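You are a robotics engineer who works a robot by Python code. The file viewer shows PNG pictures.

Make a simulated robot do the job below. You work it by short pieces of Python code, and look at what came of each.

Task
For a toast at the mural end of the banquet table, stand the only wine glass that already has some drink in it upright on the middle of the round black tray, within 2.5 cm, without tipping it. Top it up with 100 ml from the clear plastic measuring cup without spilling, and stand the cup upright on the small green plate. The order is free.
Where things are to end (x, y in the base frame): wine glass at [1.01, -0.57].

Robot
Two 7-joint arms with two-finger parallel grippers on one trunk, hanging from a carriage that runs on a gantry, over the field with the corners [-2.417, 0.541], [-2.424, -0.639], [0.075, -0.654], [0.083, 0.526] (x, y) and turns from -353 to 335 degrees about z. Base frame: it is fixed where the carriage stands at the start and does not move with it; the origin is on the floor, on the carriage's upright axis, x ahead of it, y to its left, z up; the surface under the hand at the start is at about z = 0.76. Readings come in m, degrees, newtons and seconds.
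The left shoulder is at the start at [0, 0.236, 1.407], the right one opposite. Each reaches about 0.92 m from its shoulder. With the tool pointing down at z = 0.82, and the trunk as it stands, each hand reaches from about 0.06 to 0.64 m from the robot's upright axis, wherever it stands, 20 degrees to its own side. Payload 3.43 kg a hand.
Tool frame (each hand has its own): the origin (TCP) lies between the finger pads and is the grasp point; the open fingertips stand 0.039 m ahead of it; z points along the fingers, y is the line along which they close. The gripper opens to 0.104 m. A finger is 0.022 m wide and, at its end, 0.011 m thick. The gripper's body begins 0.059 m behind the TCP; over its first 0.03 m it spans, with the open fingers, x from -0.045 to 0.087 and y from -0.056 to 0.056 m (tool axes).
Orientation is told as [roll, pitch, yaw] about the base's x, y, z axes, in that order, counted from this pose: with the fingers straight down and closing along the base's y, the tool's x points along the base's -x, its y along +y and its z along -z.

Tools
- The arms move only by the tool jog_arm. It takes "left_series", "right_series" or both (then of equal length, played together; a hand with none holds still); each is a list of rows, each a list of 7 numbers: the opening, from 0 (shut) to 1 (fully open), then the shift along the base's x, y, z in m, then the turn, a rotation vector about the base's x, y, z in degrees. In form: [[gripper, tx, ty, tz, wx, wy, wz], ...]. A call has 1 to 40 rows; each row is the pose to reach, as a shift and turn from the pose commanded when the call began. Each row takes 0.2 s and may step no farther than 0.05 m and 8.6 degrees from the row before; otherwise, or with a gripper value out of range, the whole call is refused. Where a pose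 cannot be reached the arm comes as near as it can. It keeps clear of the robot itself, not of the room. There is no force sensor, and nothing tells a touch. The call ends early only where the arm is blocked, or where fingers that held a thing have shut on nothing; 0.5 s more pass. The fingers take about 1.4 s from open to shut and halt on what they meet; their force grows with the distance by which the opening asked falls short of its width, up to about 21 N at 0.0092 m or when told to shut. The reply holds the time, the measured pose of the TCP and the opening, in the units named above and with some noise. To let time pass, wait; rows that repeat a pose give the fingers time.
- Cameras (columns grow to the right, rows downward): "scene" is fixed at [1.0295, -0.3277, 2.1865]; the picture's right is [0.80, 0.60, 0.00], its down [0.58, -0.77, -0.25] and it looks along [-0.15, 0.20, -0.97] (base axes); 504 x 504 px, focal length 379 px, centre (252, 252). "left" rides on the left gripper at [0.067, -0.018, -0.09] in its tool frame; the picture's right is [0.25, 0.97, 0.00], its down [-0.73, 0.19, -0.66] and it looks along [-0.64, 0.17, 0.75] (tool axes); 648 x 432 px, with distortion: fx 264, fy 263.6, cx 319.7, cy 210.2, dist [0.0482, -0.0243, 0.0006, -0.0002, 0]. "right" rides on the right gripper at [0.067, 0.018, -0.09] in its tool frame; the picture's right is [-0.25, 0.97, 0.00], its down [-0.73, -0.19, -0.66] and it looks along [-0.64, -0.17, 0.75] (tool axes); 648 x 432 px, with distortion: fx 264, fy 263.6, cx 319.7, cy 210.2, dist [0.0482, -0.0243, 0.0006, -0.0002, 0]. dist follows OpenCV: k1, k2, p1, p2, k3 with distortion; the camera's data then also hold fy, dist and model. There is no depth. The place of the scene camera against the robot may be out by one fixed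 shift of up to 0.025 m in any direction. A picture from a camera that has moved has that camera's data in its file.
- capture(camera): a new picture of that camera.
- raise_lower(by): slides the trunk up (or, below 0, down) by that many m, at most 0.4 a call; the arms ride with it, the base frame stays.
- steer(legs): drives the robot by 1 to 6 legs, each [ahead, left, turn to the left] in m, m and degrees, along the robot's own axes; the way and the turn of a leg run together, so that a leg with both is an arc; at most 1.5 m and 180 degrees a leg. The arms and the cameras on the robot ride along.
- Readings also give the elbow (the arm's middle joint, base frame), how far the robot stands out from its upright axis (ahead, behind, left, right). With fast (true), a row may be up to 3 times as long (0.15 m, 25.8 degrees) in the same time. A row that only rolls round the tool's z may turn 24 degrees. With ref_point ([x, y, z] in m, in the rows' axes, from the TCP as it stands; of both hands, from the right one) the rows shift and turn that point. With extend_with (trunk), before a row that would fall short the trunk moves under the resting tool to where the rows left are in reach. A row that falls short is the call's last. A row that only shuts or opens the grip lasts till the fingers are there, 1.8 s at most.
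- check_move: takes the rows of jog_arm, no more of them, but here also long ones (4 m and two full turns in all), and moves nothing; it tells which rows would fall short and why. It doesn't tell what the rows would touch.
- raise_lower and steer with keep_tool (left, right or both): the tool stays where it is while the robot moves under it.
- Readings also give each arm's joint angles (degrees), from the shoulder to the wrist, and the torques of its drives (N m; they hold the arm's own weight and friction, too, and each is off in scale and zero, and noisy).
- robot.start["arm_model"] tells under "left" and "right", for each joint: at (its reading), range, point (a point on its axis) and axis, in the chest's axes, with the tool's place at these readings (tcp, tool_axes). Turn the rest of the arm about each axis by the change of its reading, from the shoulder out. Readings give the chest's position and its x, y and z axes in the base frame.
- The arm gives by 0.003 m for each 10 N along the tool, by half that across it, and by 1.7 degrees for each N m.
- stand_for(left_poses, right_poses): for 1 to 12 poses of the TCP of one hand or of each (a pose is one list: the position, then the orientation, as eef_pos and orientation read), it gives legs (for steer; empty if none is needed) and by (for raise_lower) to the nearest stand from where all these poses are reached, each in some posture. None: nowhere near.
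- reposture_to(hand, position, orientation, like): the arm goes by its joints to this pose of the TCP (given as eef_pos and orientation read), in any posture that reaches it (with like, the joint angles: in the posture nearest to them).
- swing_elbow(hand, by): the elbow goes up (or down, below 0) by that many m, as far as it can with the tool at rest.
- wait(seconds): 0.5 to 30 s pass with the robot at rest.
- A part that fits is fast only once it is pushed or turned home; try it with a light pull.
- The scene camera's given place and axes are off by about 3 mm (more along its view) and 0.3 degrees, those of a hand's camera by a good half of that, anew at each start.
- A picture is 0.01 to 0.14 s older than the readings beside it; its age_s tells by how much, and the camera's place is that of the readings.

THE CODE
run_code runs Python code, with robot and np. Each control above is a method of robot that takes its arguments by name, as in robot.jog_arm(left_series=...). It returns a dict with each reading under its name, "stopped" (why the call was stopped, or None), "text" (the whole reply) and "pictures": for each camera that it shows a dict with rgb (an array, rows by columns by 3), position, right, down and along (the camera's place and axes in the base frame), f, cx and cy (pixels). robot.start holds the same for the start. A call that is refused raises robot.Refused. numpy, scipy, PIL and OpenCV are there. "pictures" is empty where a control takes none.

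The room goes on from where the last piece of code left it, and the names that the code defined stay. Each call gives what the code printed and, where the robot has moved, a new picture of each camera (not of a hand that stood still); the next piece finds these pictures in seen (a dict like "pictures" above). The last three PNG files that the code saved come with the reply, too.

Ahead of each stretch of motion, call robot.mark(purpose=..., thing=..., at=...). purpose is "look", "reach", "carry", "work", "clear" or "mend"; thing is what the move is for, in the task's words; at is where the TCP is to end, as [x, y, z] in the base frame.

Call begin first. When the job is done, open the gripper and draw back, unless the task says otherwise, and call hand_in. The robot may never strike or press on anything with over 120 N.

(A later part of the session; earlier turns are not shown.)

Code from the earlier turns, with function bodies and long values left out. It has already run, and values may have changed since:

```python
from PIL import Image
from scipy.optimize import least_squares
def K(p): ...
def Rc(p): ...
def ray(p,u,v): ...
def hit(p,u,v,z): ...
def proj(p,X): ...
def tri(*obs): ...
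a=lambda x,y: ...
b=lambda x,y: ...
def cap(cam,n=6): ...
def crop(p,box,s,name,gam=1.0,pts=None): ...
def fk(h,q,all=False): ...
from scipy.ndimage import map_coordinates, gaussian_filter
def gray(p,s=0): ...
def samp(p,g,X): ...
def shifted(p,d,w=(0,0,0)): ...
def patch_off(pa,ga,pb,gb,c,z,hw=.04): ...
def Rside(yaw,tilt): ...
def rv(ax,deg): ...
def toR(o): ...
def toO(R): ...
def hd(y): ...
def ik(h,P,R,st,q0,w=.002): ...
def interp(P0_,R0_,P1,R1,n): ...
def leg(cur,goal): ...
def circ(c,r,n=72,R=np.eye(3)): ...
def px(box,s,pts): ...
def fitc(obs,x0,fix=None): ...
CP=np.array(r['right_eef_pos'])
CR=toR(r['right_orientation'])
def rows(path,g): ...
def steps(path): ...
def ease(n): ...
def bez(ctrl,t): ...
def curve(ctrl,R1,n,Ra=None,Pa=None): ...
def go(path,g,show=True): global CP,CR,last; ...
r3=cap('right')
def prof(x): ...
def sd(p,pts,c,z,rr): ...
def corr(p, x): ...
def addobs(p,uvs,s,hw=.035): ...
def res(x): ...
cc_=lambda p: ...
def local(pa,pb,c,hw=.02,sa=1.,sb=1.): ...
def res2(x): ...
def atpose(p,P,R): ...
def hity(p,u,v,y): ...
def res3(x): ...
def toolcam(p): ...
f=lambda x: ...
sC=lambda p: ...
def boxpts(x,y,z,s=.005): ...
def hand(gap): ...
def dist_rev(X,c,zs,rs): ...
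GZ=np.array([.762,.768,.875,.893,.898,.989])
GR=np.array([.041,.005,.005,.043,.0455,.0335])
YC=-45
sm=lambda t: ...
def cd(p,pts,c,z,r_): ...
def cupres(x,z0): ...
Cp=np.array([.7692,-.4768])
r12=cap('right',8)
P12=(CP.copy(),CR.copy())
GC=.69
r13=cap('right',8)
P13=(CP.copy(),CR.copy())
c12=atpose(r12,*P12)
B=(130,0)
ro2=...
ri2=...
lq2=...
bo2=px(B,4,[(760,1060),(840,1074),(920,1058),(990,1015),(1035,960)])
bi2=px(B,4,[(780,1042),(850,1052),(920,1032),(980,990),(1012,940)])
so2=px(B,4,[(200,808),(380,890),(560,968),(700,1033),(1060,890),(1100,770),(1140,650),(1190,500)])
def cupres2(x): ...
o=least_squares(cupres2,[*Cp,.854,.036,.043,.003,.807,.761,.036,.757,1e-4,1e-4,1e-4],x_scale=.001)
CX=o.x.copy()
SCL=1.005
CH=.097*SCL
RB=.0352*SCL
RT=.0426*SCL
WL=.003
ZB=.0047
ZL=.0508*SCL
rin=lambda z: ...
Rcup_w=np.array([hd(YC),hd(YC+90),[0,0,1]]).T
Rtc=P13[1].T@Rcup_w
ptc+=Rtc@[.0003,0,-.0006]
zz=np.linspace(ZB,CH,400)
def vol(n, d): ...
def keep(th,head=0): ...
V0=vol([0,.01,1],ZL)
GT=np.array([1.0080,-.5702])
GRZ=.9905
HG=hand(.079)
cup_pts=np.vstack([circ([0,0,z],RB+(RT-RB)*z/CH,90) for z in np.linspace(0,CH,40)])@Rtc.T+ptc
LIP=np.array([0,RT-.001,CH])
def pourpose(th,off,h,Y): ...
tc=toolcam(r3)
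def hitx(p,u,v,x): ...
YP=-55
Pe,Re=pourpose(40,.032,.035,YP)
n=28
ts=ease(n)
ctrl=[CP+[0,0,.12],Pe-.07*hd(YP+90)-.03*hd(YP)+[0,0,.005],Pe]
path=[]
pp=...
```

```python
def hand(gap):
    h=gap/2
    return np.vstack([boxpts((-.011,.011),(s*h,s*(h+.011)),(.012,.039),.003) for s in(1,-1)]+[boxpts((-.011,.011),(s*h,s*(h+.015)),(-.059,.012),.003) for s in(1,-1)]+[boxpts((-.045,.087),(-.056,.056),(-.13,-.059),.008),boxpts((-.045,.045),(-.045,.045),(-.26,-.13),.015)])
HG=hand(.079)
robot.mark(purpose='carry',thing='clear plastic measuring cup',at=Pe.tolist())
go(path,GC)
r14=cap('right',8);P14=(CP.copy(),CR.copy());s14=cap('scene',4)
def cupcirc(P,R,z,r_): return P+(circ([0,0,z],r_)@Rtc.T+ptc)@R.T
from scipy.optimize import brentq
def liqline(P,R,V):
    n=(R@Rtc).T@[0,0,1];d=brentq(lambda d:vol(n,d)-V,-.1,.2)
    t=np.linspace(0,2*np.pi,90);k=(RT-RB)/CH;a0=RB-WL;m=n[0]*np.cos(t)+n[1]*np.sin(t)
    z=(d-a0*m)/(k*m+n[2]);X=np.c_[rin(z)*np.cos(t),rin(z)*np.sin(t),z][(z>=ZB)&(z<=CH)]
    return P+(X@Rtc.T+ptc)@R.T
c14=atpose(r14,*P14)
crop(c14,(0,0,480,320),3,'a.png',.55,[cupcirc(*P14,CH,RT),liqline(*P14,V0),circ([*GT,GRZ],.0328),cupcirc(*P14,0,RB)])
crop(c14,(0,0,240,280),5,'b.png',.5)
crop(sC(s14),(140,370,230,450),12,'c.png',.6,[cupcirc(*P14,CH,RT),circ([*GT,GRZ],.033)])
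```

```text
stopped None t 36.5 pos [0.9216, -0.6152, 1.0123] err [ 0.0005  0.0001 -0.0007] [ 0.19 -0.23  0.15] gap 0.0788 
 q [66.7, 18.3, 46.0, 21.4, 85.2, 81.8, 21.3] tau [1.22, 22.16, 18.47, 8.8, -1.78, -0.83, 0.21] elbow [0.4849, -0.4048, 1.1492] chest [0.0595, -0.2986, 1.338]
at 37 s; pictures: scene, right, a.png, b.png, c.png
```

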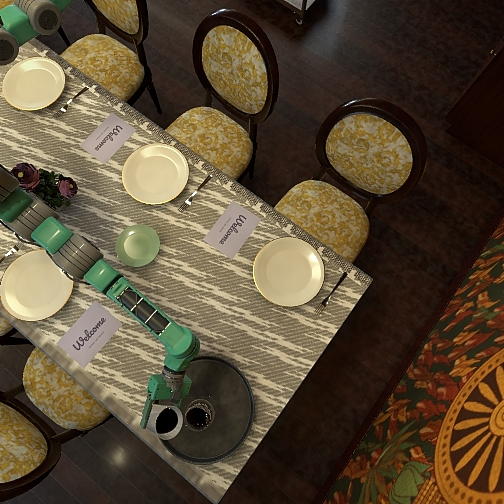

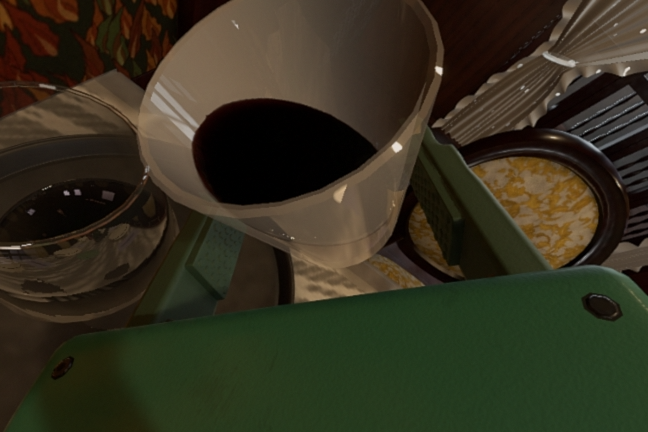

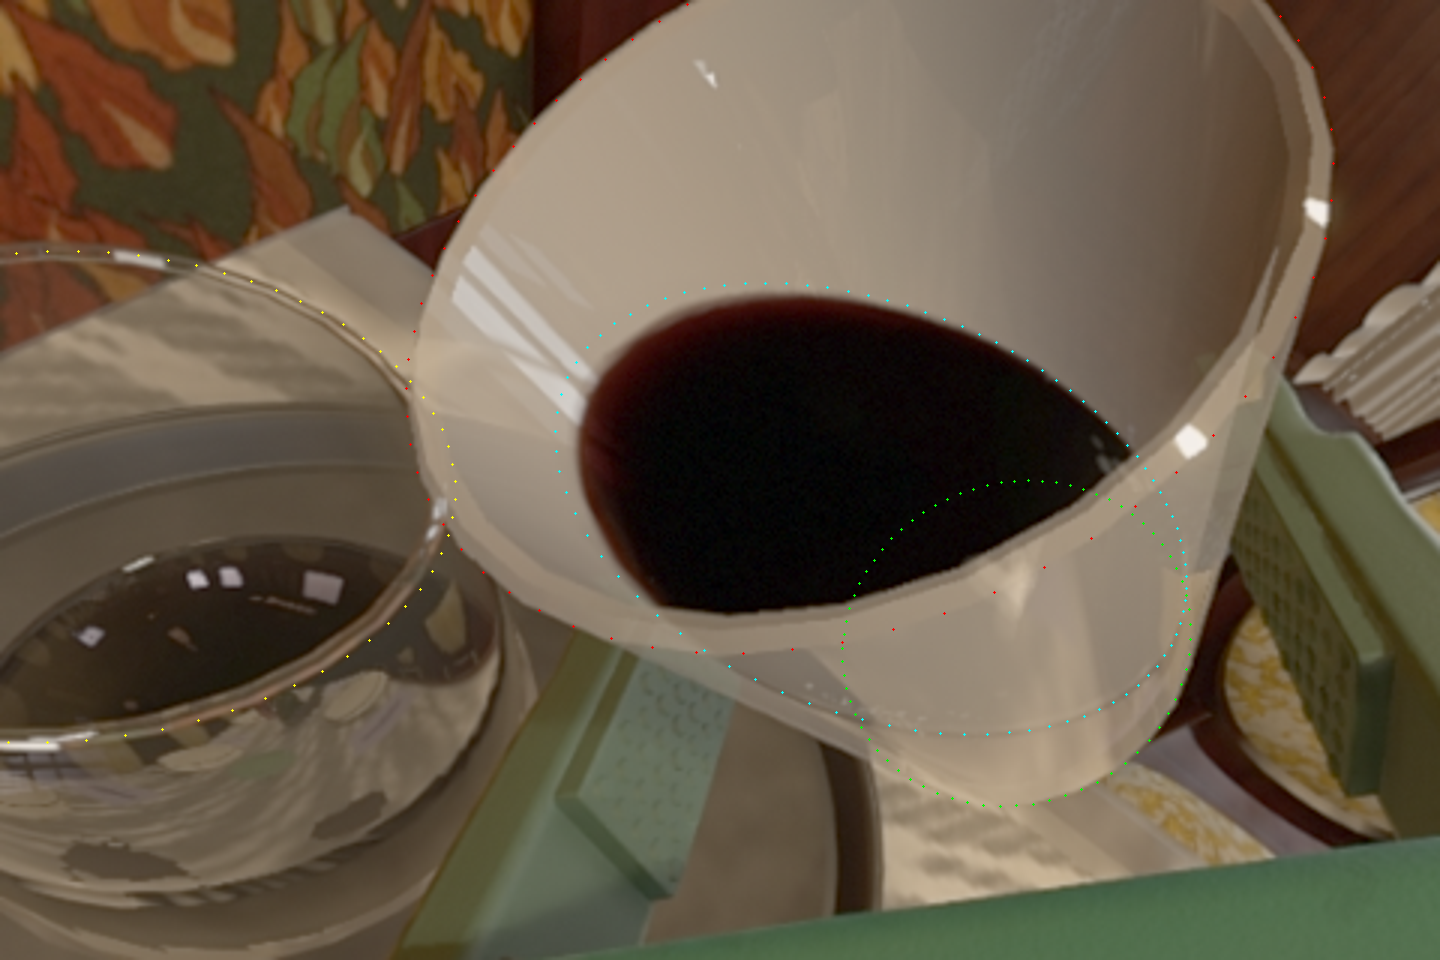

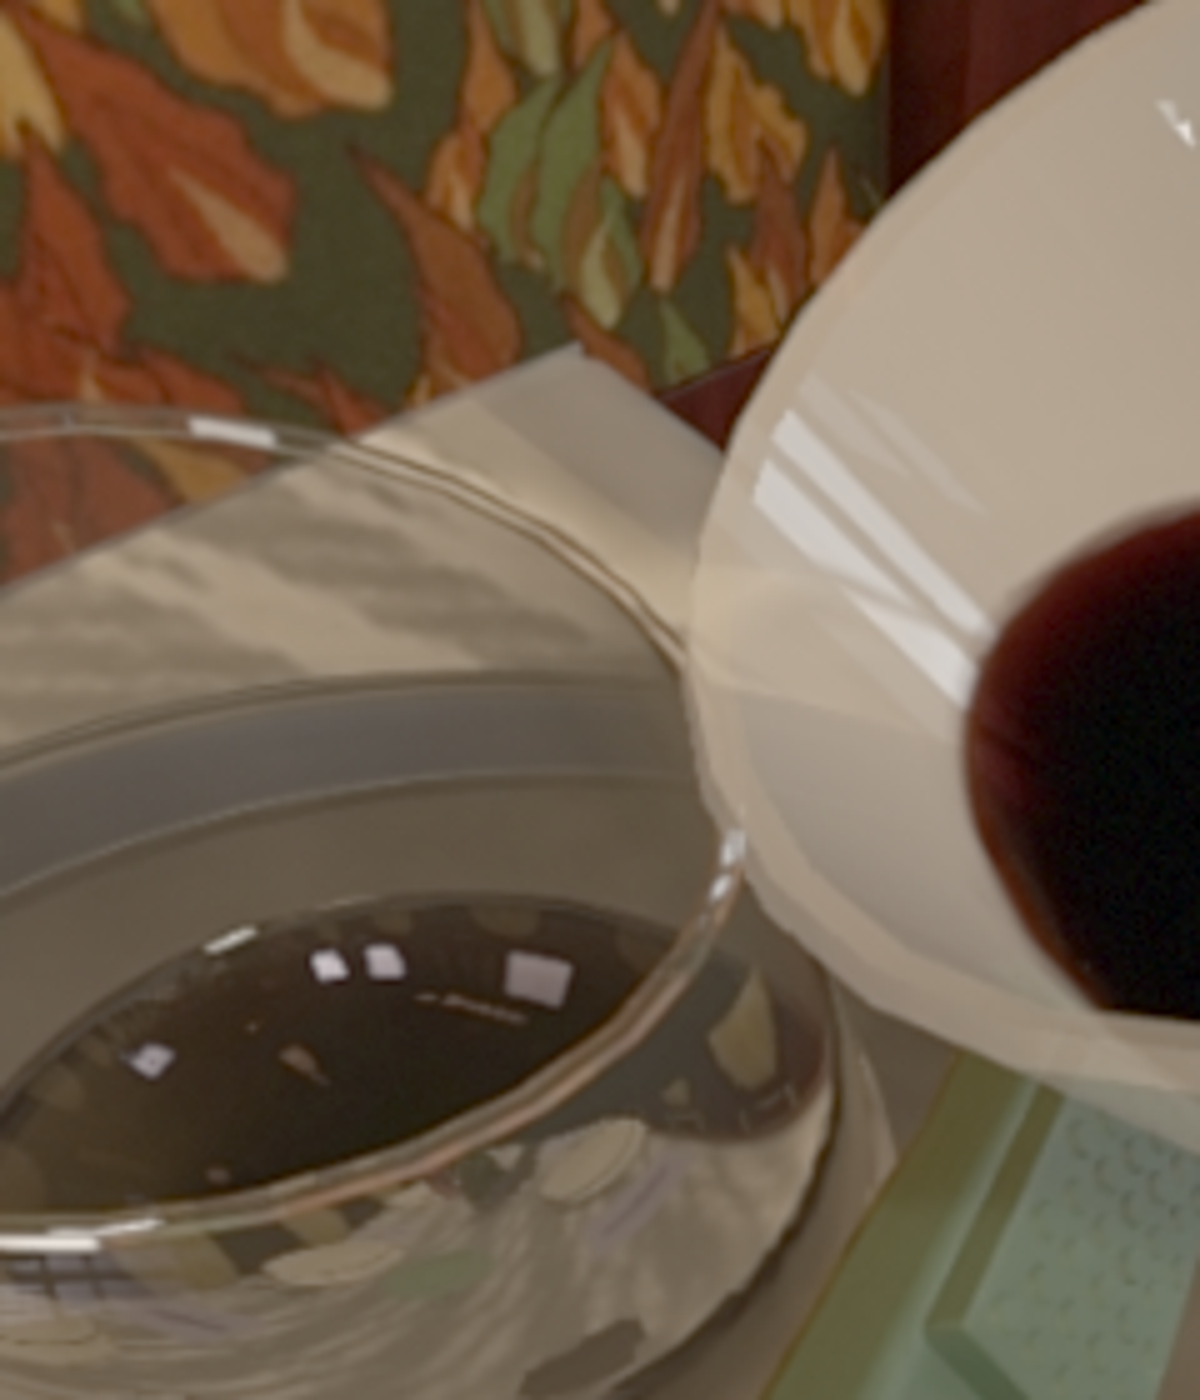

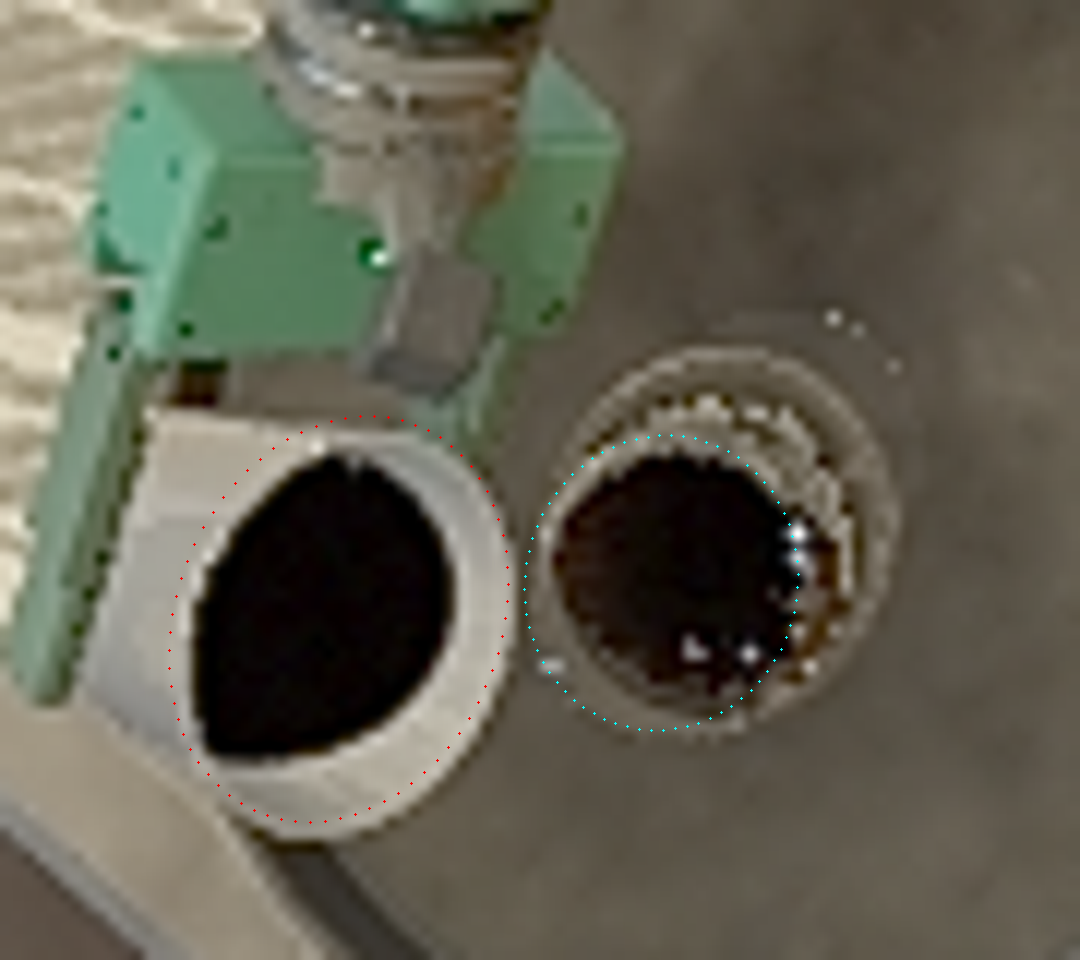

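```python
def cupcam(p):
    q=toolcam(p);q['position']=Rtc.T@(q['position']-ptc)
    for k in ['right','down','along']: q[k]=Rtc.T@q[k]
    return q
def dark_edge(p,seed):
    g=np.array(p['rgb'],float)[:,:,1];cc=cupcam(p);out=[]
    for t in np.radians(np.arange(0,360,5)):
        s=np.arange(0,200,.25);u=seed[0]+s*np.cos(t);v=seed[1]+s*np.sin(t)
        val=map_coordinates(g,[v,u],order=1);i=np.argmax(val>25);j0=max(i-20,1)
        d=np.diff(gaussian_filter(val,2))[j0:i+30];j=j0+np.argmax(d);uv=(u[j]+.125*np.cos(t),v[j]+.125*np.sin(t))
        if np.linalg.norm(hit(cc,*uv,CH)[:2])<rin(CH)-.003: out.append(uv)
    return out
def onwall(p,uv,far=True):
    o,d=ray(cupcam(p),*uv);k=(RT-RB)/CH;a0=RB-WL+k*o[2]
    s=np.roots([d[0]**2+d[1]**2-(k*d[2])**2,2*(o[0]*d[0]+o[1]*d[1]-a0*k*d[2]),o[0]**2+o[1]**2-a0**2]).real
    return o+d*(s.max() if far else s.min())
for p,PP,seed in [(r13,P13,(310,150)),(r14,P14,(280,150))]:
    E=np.array([onwall(p,uv) for uv in dark_edge(p,seed)]);n=(PP[1]@Rtc).T@[0,0,1]
    print(np.c_[np.degrees(np.arctan2(E[:,1],E[:,0])),E[:,2]*1000,E@n*1000,[vol(n,e@n) for e in E]][::2].round(1).T)
gr14=px((0,0),5,[(60,420),(230,432),(350,455),(450,492),(550,545),(620,598),(675,652),(732,850),(700,935),(630,1030),(520,1105),(400,1170),(270,1208),(130,1228),(30,1232)])
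print('rim mid',fitc([(c14,gr14)],[*GT,GRZ,.032],lambda x:[x[2]-GRZ]))
gl14=px((0,0),5,[(10,1100),(100,1015),(230,940),(350,903),(470,893),(580,905),(670,930)])
for z in [.895,.898,.901]: print(z,np.array(cd(c14,gl14,GT,z,0)))
```

```text
[[ 98.6  85.6  74.   63.3  53.4  44.6  37.2  30.   23.4  17.2  10.9   4.6  -2.   -9.  -16.7 -25.4 -34.9 -45.  -57.5 -69.2]
 [ 50.9  50.7  51.   51.   50.8  50.6  50.9  50.7  50.5  50.9  50.9  50.8  50.9  50.9  50.9  51.1  51.1  50.8  51.4  50.9]
 [ 50.9  50.7  51.   51.   50.8  50.6  50.9  50.7  50.5  50.9  50.9  50.8  50.9  50.9  50.9  51.1  51.1  50.8  51.4  50.9]
 [172.7 171.7 172.7 173.7 172.7 171.7 172.7 171.7 170.8 172.7 172.7 172.7 172.7 172.7 172.7 173.7 173.7 172.7 174.6 172.7]]
[[115.4 107.1  98.6  88.7  77.9  67.7  57.5  48.4  40.2  33.1  26.8  21.   15.5  10.2   4.6  -1.2  -8.2 -16.  -25.4 -36. ]
 [ 76.1  77.4  78.8  79.   78.1  77.   74.7  71.8  68.4  65.2  62.3  59.4  56.8  53.9  51.1  48.1  45.   41.5  37.4  32.5]
 [ 36.1  35.7  35.9  35.9  35.7  36.3  36.5  36.8  36.8  36.9  37.   37.   37.2  37.1  37.2  37.3  37.8  38.1  38.4  38. ]
 [161.5 159.5 160.5 160.1 159.5 162.3 163.7 165.3 165.2 165.4 166.  166.1 167.2 166.7 167.5 167.9 170.3 171.9 173.7 171.8]]
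rim mid (array([ 1.0088, -0.5692,  0.9905,  0.0324]), np.float64(0.00014756437114431224))
0.895 [0.0469 0.0469 0.0474 0.0478 0.0473 0.0465 0.0459]
0.898 [0.0453 0.0452 0.0456 0.0459 0.0455 0.0449 0.0445]
0.901 [0.0437 0.0434 0.0437 0.044  0.0438 0.0433 0.0431]
at 37 s; pictures: none, as the robot has not moved
```

```python
GT=np.array([1.0086,-.5694])
def pp_(th): return pourpose(th,np.interp(th,[40,48,52,60],[.033,.0205,.0185,.016]),np.interp(th,[40,48,56,66],[.035,.028,.023,.020]),YP)
ths=np.r_[40.4,41.3,42.5,43.8,45.1,46.4,47.6,48.7,49.6,np.linspace(50.3,65.5,25),[65.5]*5]
path=[pp_(t) for t in ths]
cl=np.array([(dist_rev(P+HG@R.T,GT,GZ,GR),dist_rev(P+cup_pts@R.T,GT,GZ,GR)) for P,R in path]);print((cl.T*1000).round(1))
ck=robot.check_move(right_series=rows(path,GC))['text'];print(ck)
if cl.min()>.006 and 'every row' in ck:
    robot.mark(purpose='work',thing='clear plastic measuring cup',at=path[-1][0].tolist())
    go(path,GC)
    r15=last['pictures']['right'];P15=(CP.copy(),CR.copy());c15=atpose(r15,*P15)
    crop(c15,(0,0,480,320),3,'a.png',.55,[cupcirc(*P15,CH,RT),liqline(*P15,keep(65.5)),circ([*GT,GRZ],.0328),circ([*GT,.917],.0425)])
```

```text
[[15.8 15.  13.9 12.7 11.4 10.2  9.   8.7  8.8  8.8  8.9  8.9  9.   9.2  9.3  9.5  9.6  9.7  9.9 10.  10.2 10.3 10.4 10.6 10.7 11.  11.3 11.6 11.9 12.2 12.5
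  12.8 13.1 13.4 13.4 13.4 13.4 13.4 13.4]
 [22.6 21.5 20.  18.4 16.8 15.2 13.7 13.1 12.8 12.5 12.3 12.1 12.  11.8 11.7 11.5 11.3 11.2 11.  11.  11.  11.1 11.1 11.1 11.1 11.2 11.3 11.4 11.5 11.6 11.7
  11.8 11.9 12.  12.  12.  12.  12.  12. ]]
every row is in reach
stopped None t 45.1 pos [0.9352, -0.6037, 1.0272] err [-0.0003  0.0011 -0.0002] [ 0.38 -0.07  0.08] gap 0.0788 
 q [64.3, 34.6, 32.5, 12.8, 71.2, 91.4, 3.6] tau [1.84, 23.65, 17.03, 7.67, -1.68, -0.68, 0.2] elbow [0.5266, -0.3986, 1.1697] chest [0.0591, -0.2991, 1.3313]
Traceback (most recent call last):
  File "code31", line 11, in <module>
    r15=last['pictures']['right'];P15=(CP.copy(),CR.copy());c15=atpose(r15,*P15)
        ~~~~~~~~~~~~~~~~^^^^^^^^^
KeyError: 'right'
at 45 s; pictures: scene, right
```

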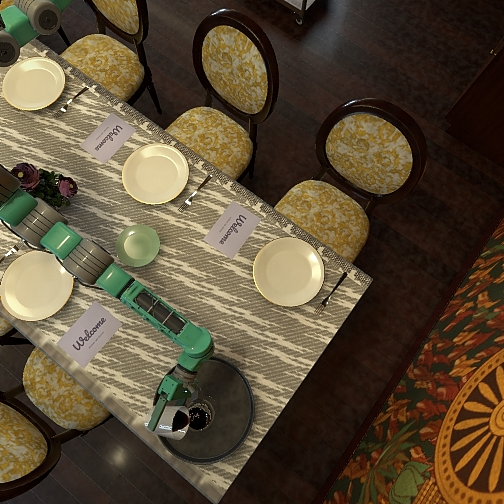

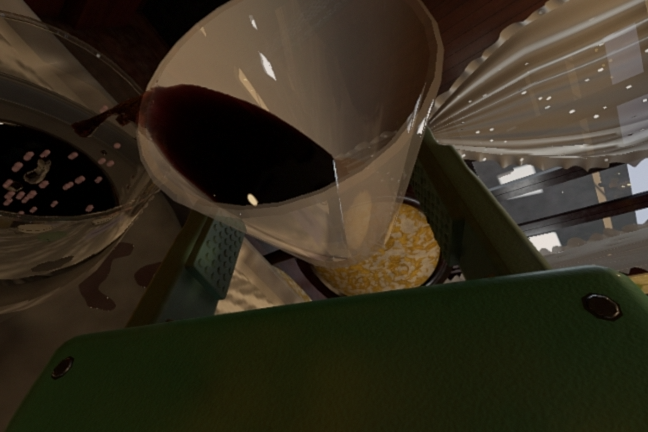

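```python
r15=seen['right'];s15=seen['scene'];P15=(CP.copy(),CR.copy());c15=atpose(r15,*P15)
crop(c15,(0,0,480,320),3,'a.png',.55,[cupcirc(*P15,CH,RT),liqline(*P15,keep(65.5)),circ([*GT,GRZ],.0328),circ([*GT,.917],.0425),circ([*GT,.763],.041)])
crop(c15,(0,60,240,340),5,'b.png',.5)
crop(sC(s15),(140,350,260,470),9,'c.png',.6)
print([hit(c15,u,v,.763) for u,v in [(125,248),(85,295),(105,305),(145,275)]])
```

```text
[array([ 0.9529, -0.6535,  0.763 ]), array([ 0.9439, -0.601 ,  0.763 ]), array([ 0.9254, -0.6035,  0.763 ]), array([ 0.919 , -0.6452,  0.763 ])]
at 45 s; pictures: a.png, b.png, c.png
```

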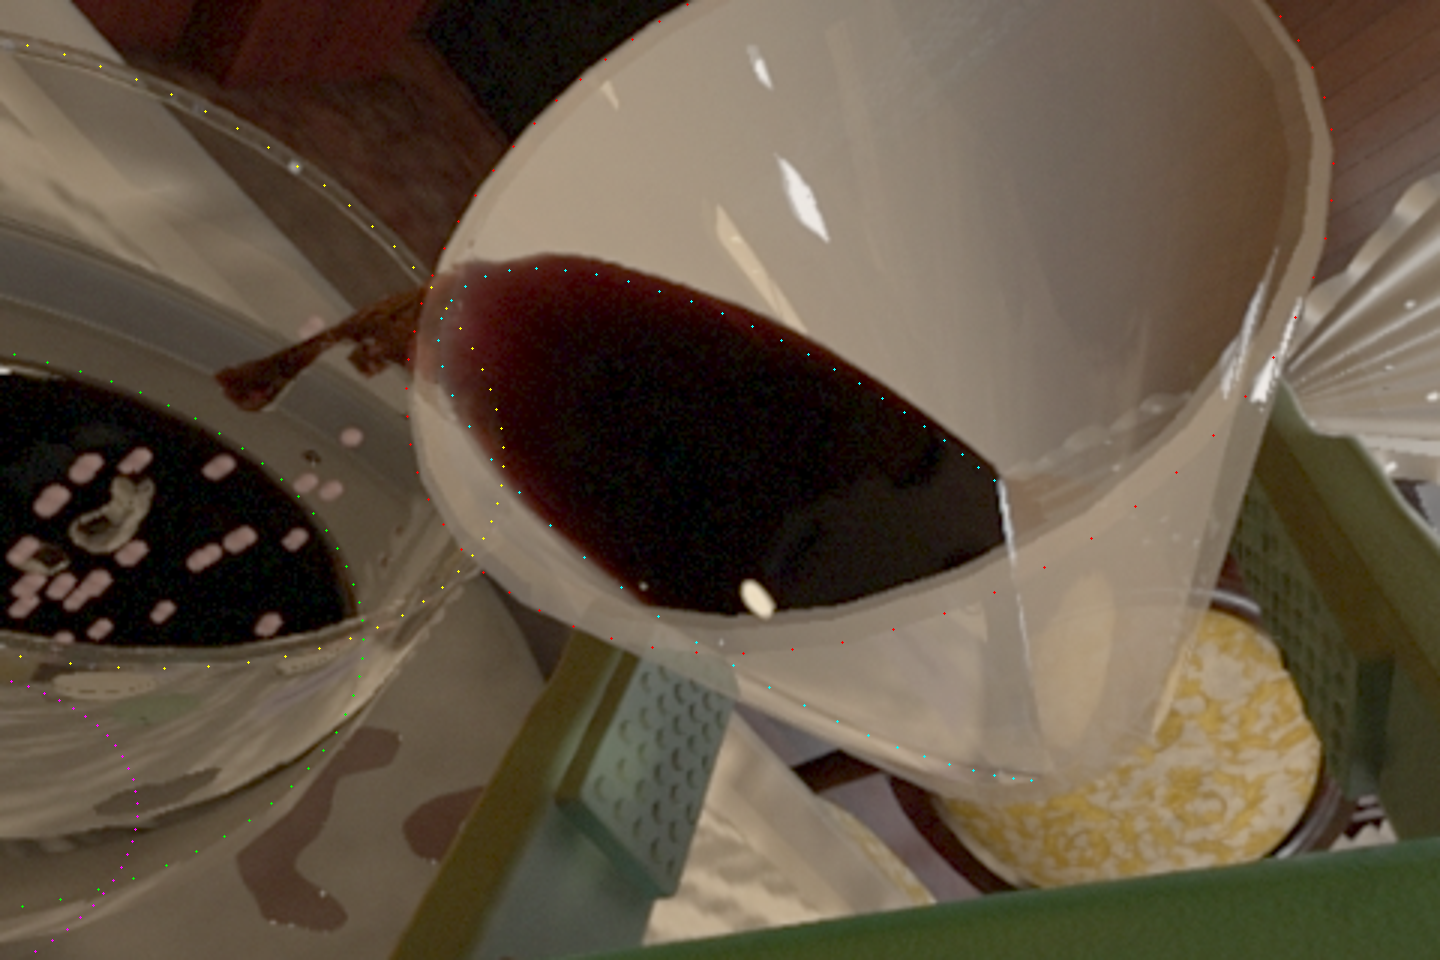

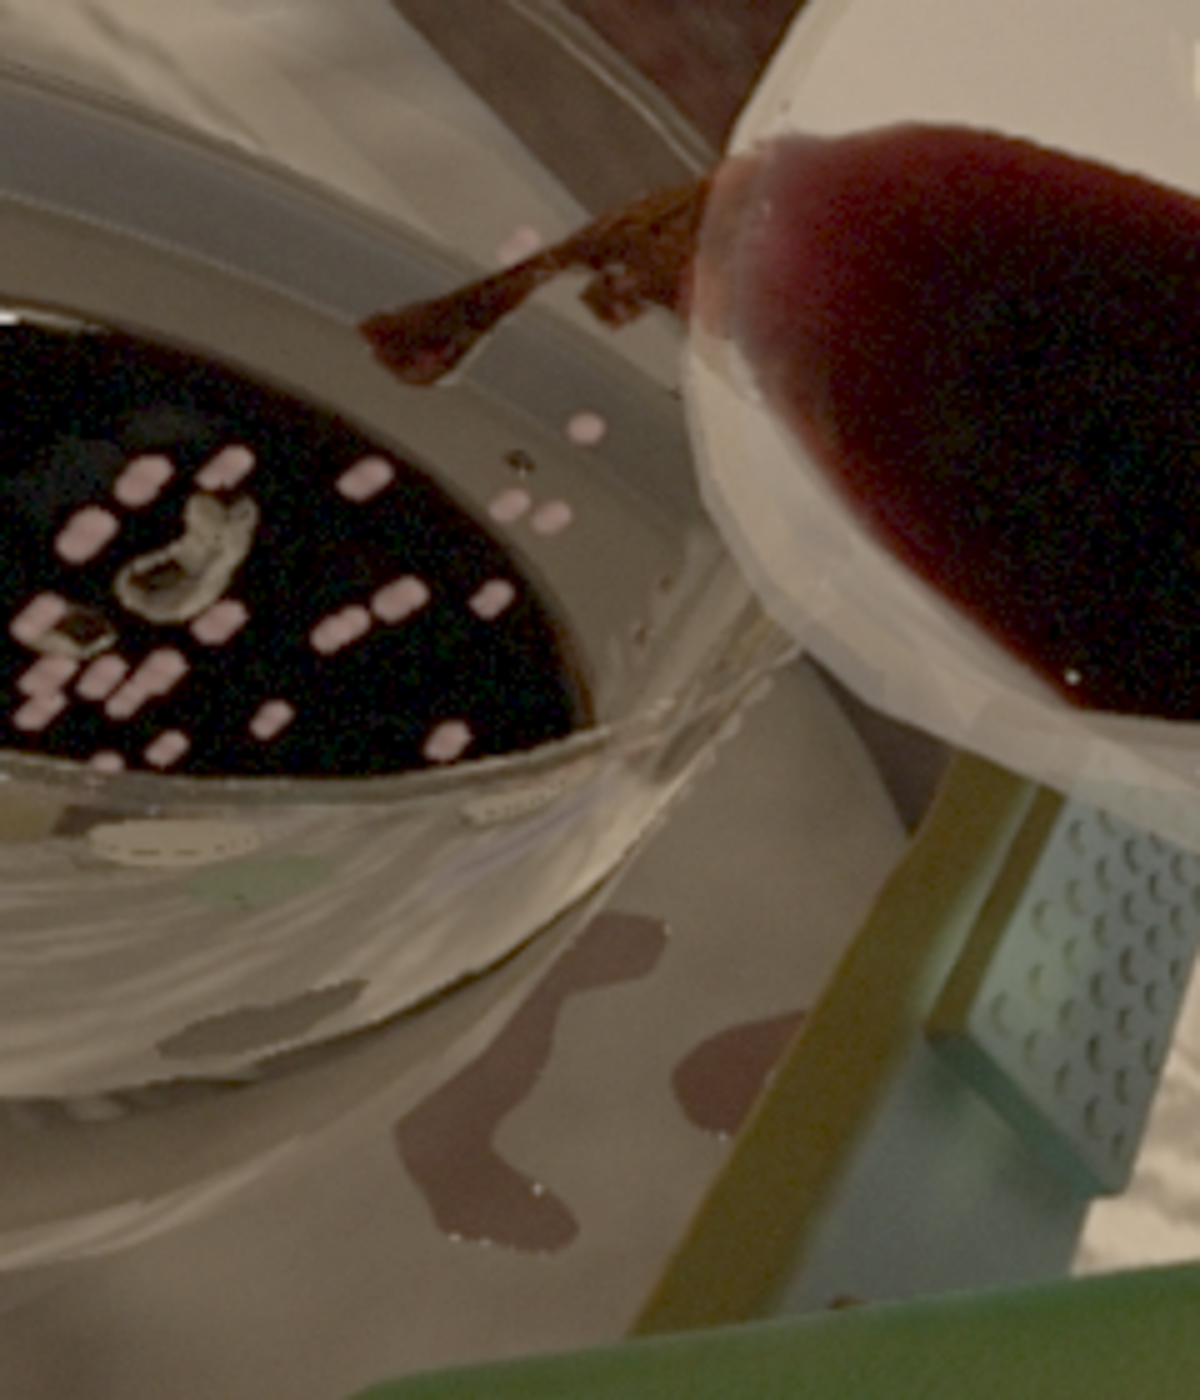

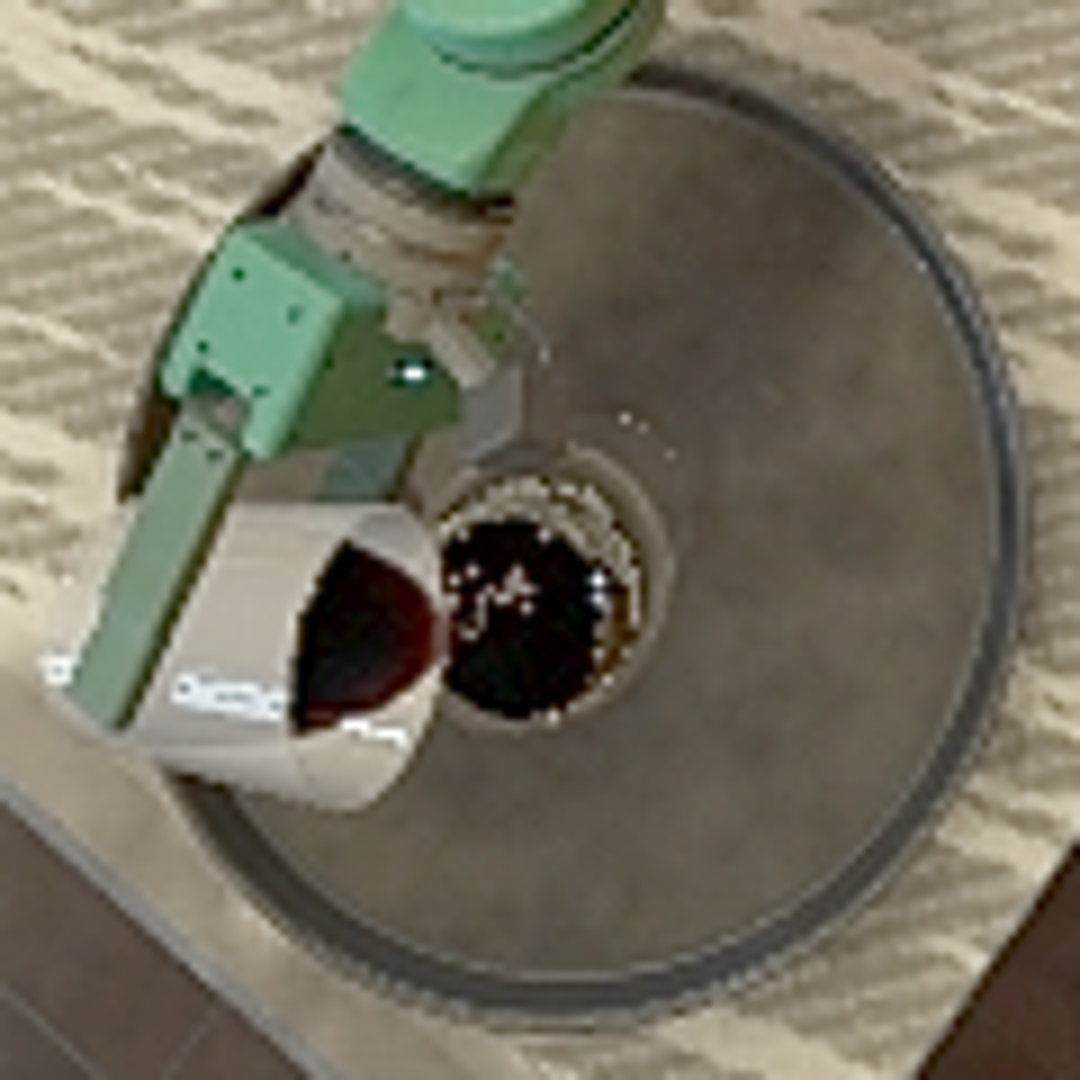

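```python
n=(P15[1]@Rtc).T@[0,0,1]
e15=px((0,0),3,[(560,253),(620,262),(700,288),(780,322),(860,368),(930,415),(990,462),(520,497),(580,555),(640,600)])
E=np.array([onwall(r15,uv) for uv in e15])
print(np.c_[np.degrees(np.arctan2(E[:,1],E[:,0])),E[:,2]*1000,E@n*1000,[vol(n,e@n) for e in E]].round(1).T)
Eb=np.array([hit(cupcam(r15),*uv,ZB) for uv in px((0,0),3,[(1000,490),(1005,540),(1020,620),(1035,720)])]);print(Eb,[vol(n,e@n) for e in Eb])
gl15=px((0,60),5,[(30,312),(150,335),(280,388),(400,465),(500,555),(565,645),(592,715)])
g15=px((0,0),3,[(20,42),(150,82),(295,167),(400,262),(20,645),(150,660),(280,655)])
print(fitc([(c15,g15)],[*GT,GRZ,.032],lambda x:[x[2]-GRZ]))
for z in [.910,.913,.916,.919]: print(z,np.array(cd(c15,gl15,GT,z,0)))
for z in [.898,.901,.904]: print(z,np.array(cd(c14,gl14,GT,z,0)))
for th,off,h in [(66,.012,.018),(67,.01,.018),(67,.009,.019),(60,.012,.024),(55,.015,.028)]:
    P,R=pourpose(th,off,h,YP);print(th,off,h,dist_rev(P+HG@R.T,GT,GZ,GR),dist_rev(P+cup_pts@R.T,GT,GZ,GR))
```

```text
[[ 63.2  55.3  45.2  34.2  22.    9.1  -4.5 114.5 121.7 126.4]
 [ 89.1  82.9  72.8  60.5  44.8  28.1  10.9  89.2  83.3  76.1]
 [  5.1   5.4   5.7   6.2   6.4   6.7   6.9   4.5   4.6   3.6]
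 [ 81.3  83.1  84.6  87.6  88.7  90.4  92.   77.8  78.   72.5]]
[[ 0.0301 -0.0032  0.0047]
 [ 0.0178 -0.0027  0.0047]
 [-0.0006 -0.0032  0.0047]
 [-0.0213 -0.0032  0.0047]] [np.float64(79.60496219285726), np.float64(76.89778612465278), np.float64(79.95211938216947), np.float64(79.71741953930712)]
(array([ 1.0094, -0.569 ,  0.9905,  0.0325]), np.float64(0.00034515920885093974))
0.91 [0.0446 0.0456 0.0455 0.0447 0.0444 0.0446 0.0446]
0.913 [0.0428 0.0437 0.0436 0.0429 0.0428 0.0431 0.0433]
0.916 [0.0409 0.0418 0.0417 0.0411 0.0412 0.0417 0.0421]
0.919 [0.039  0.0399 0.0398 0.0393 0.0396 0.0404 0.041 ]
0.898 [0.0444 0.0445 0.0452 0.0457 0.0457 0.0453 0.0451]
0.901 [0.0429 0.0427 0.0433 0.0439 0.0439 0.0437 0.0437]
0.904 [0.0413 0.041  0.0414 0.042  0.0421 0.0421 0.0424]
66 0.012 0.018 0.009759346660217768 0.008849919904861588
67 0.01 0.018 0.008351583626603529 0.008596714323319586
67 0.009 0.019 0.007553829622980726 0.00924030054556013
60 0.012 0.024 0.007414220502795971 0.011376468948132644
55 0.015 0.028 0.007743925725705073 0.013704837014363128
at 45 s; pictures: none, as the robot has not moved
```

```python
path=[pourpose(th,off,h,YP) for th,off,h in [(66,.0147,.0196),(66.8,.0125,.0188),(67.6,.0103,.018),(68,.0092,.0175),(68,.009,.0175),(68,.009,.0175),(68,.009,.0175)]]
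go(path,GC)
r16=cap('right',1);P16=(CP.copy(),CR.copy());c16=atpose(r16,*P16)
crop(c16,(0,0,480,320),3,'a.png',.55,[cupcirc(*P16,CH,RT),liqline(*P16,70),circ([*GT,GRZ],.0328),circ([*GT,.9185],.042)])
crop(c16,(0,60,240,340),5,'b.png',.5)
```

```text
stopped None t 50.1 pos [0.9428, -0.6005, 1.0268] err [ 0.0009 -0.0002 -0.0007] [ 0.12 -0.14  0.04] gap 0.0788 
 q [63.8, 40.2, 26.8, 10.7, 69.2, 92.6, 3.4] tau [1.78, 24.3, 16.82, 7.98, -1.61, -0.68, 0.25] elbow [0.5413, -0.3964, 1.1779] chest [0.0592, -0.299, 1.3313]
at 50 s; pictures: scene, right, a.png, b.png
```

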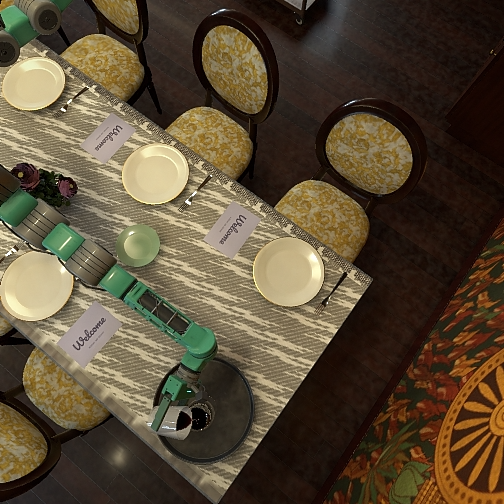

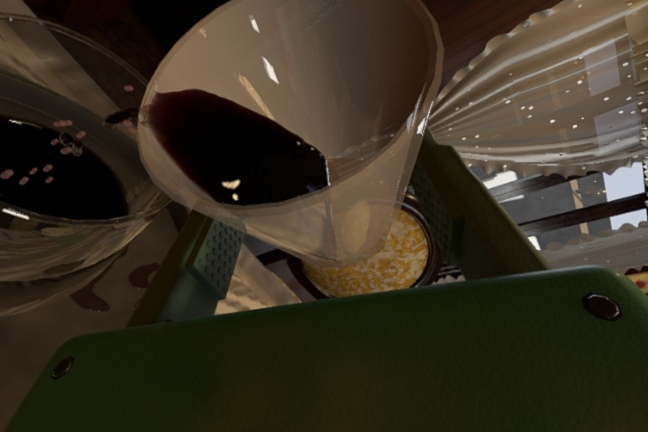

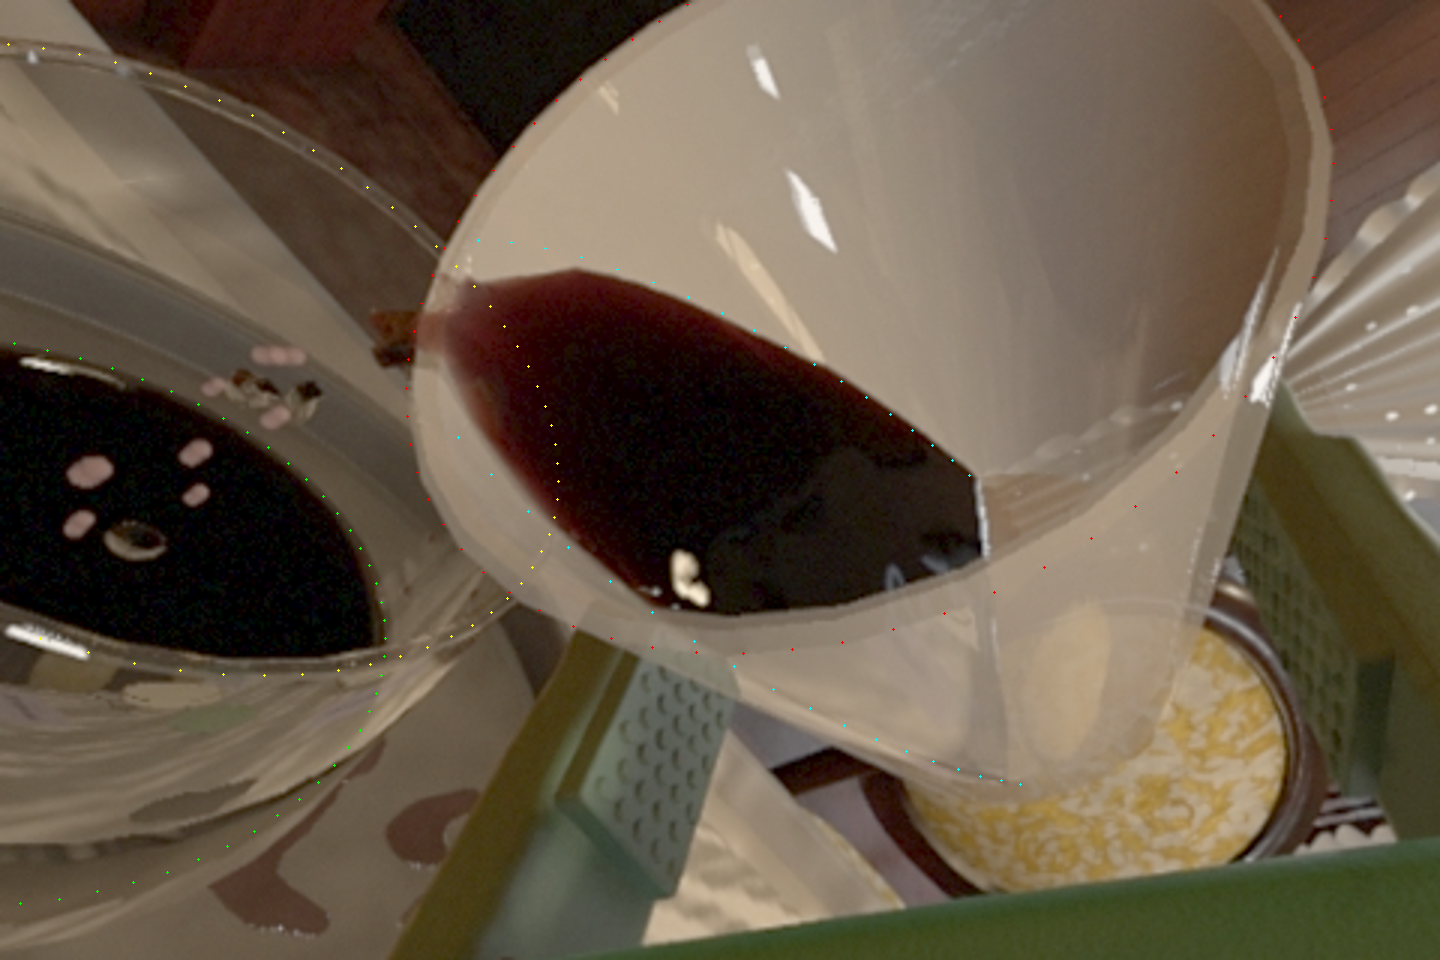

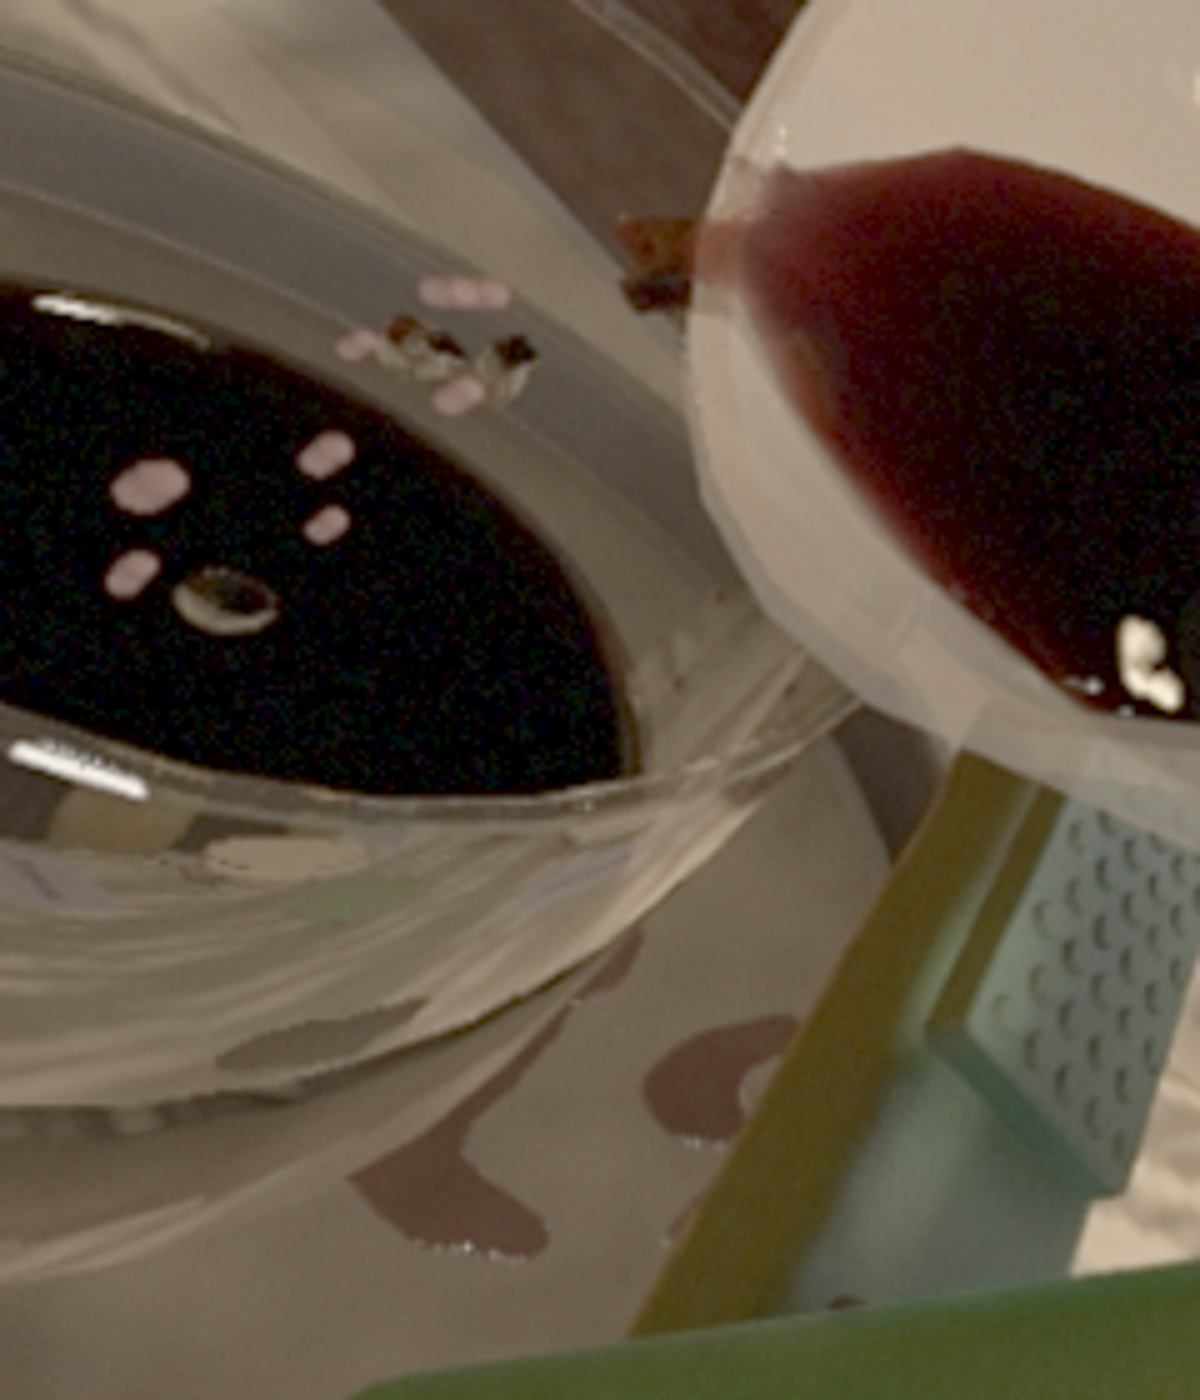

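```python
path=[pourpose(th,off,h,YP) for th,off,h in [(67.2,.009,.018),(65.3,.0097,.0192),(63,.011,.0208),(61.2,.012,.022),(60.5,.0125,.0225)]]
go(path,GC)
r17=cap('right',1);P17=(CP.copy(),CR.copy());c17=atpose(r17,*P17)
crop(c17,(0,0,480,320),3,'a.png',.55,[cupcirc(*P17,CH,RT),liqline(*P17,68),circ([*GT,GRZ],.0328),circ([*GT,.9185],.042)])
crop(c17,(0,60,240,340),5,'b.png',.5)
```

```text
stopped None t 55.1 pos [0.9377, -0.6022, 1.0239] err [ 0.0003  0.0013 -0.0002] [-0.23  0.08  0.07] gap 0.0788 
 q [64.4, 34.0, 32.3, 14.3, 73.3, 90.3, 7.1] tau [1.71, 23.12, 16.98, 8.01, -1.64, -0.81, 0.21] elbow [0.5256, -0.398, 1.1658] chest [0.059, -0.2991, 1.3313]
at 55 s; pictures: scene, right, a.png, b.png
```

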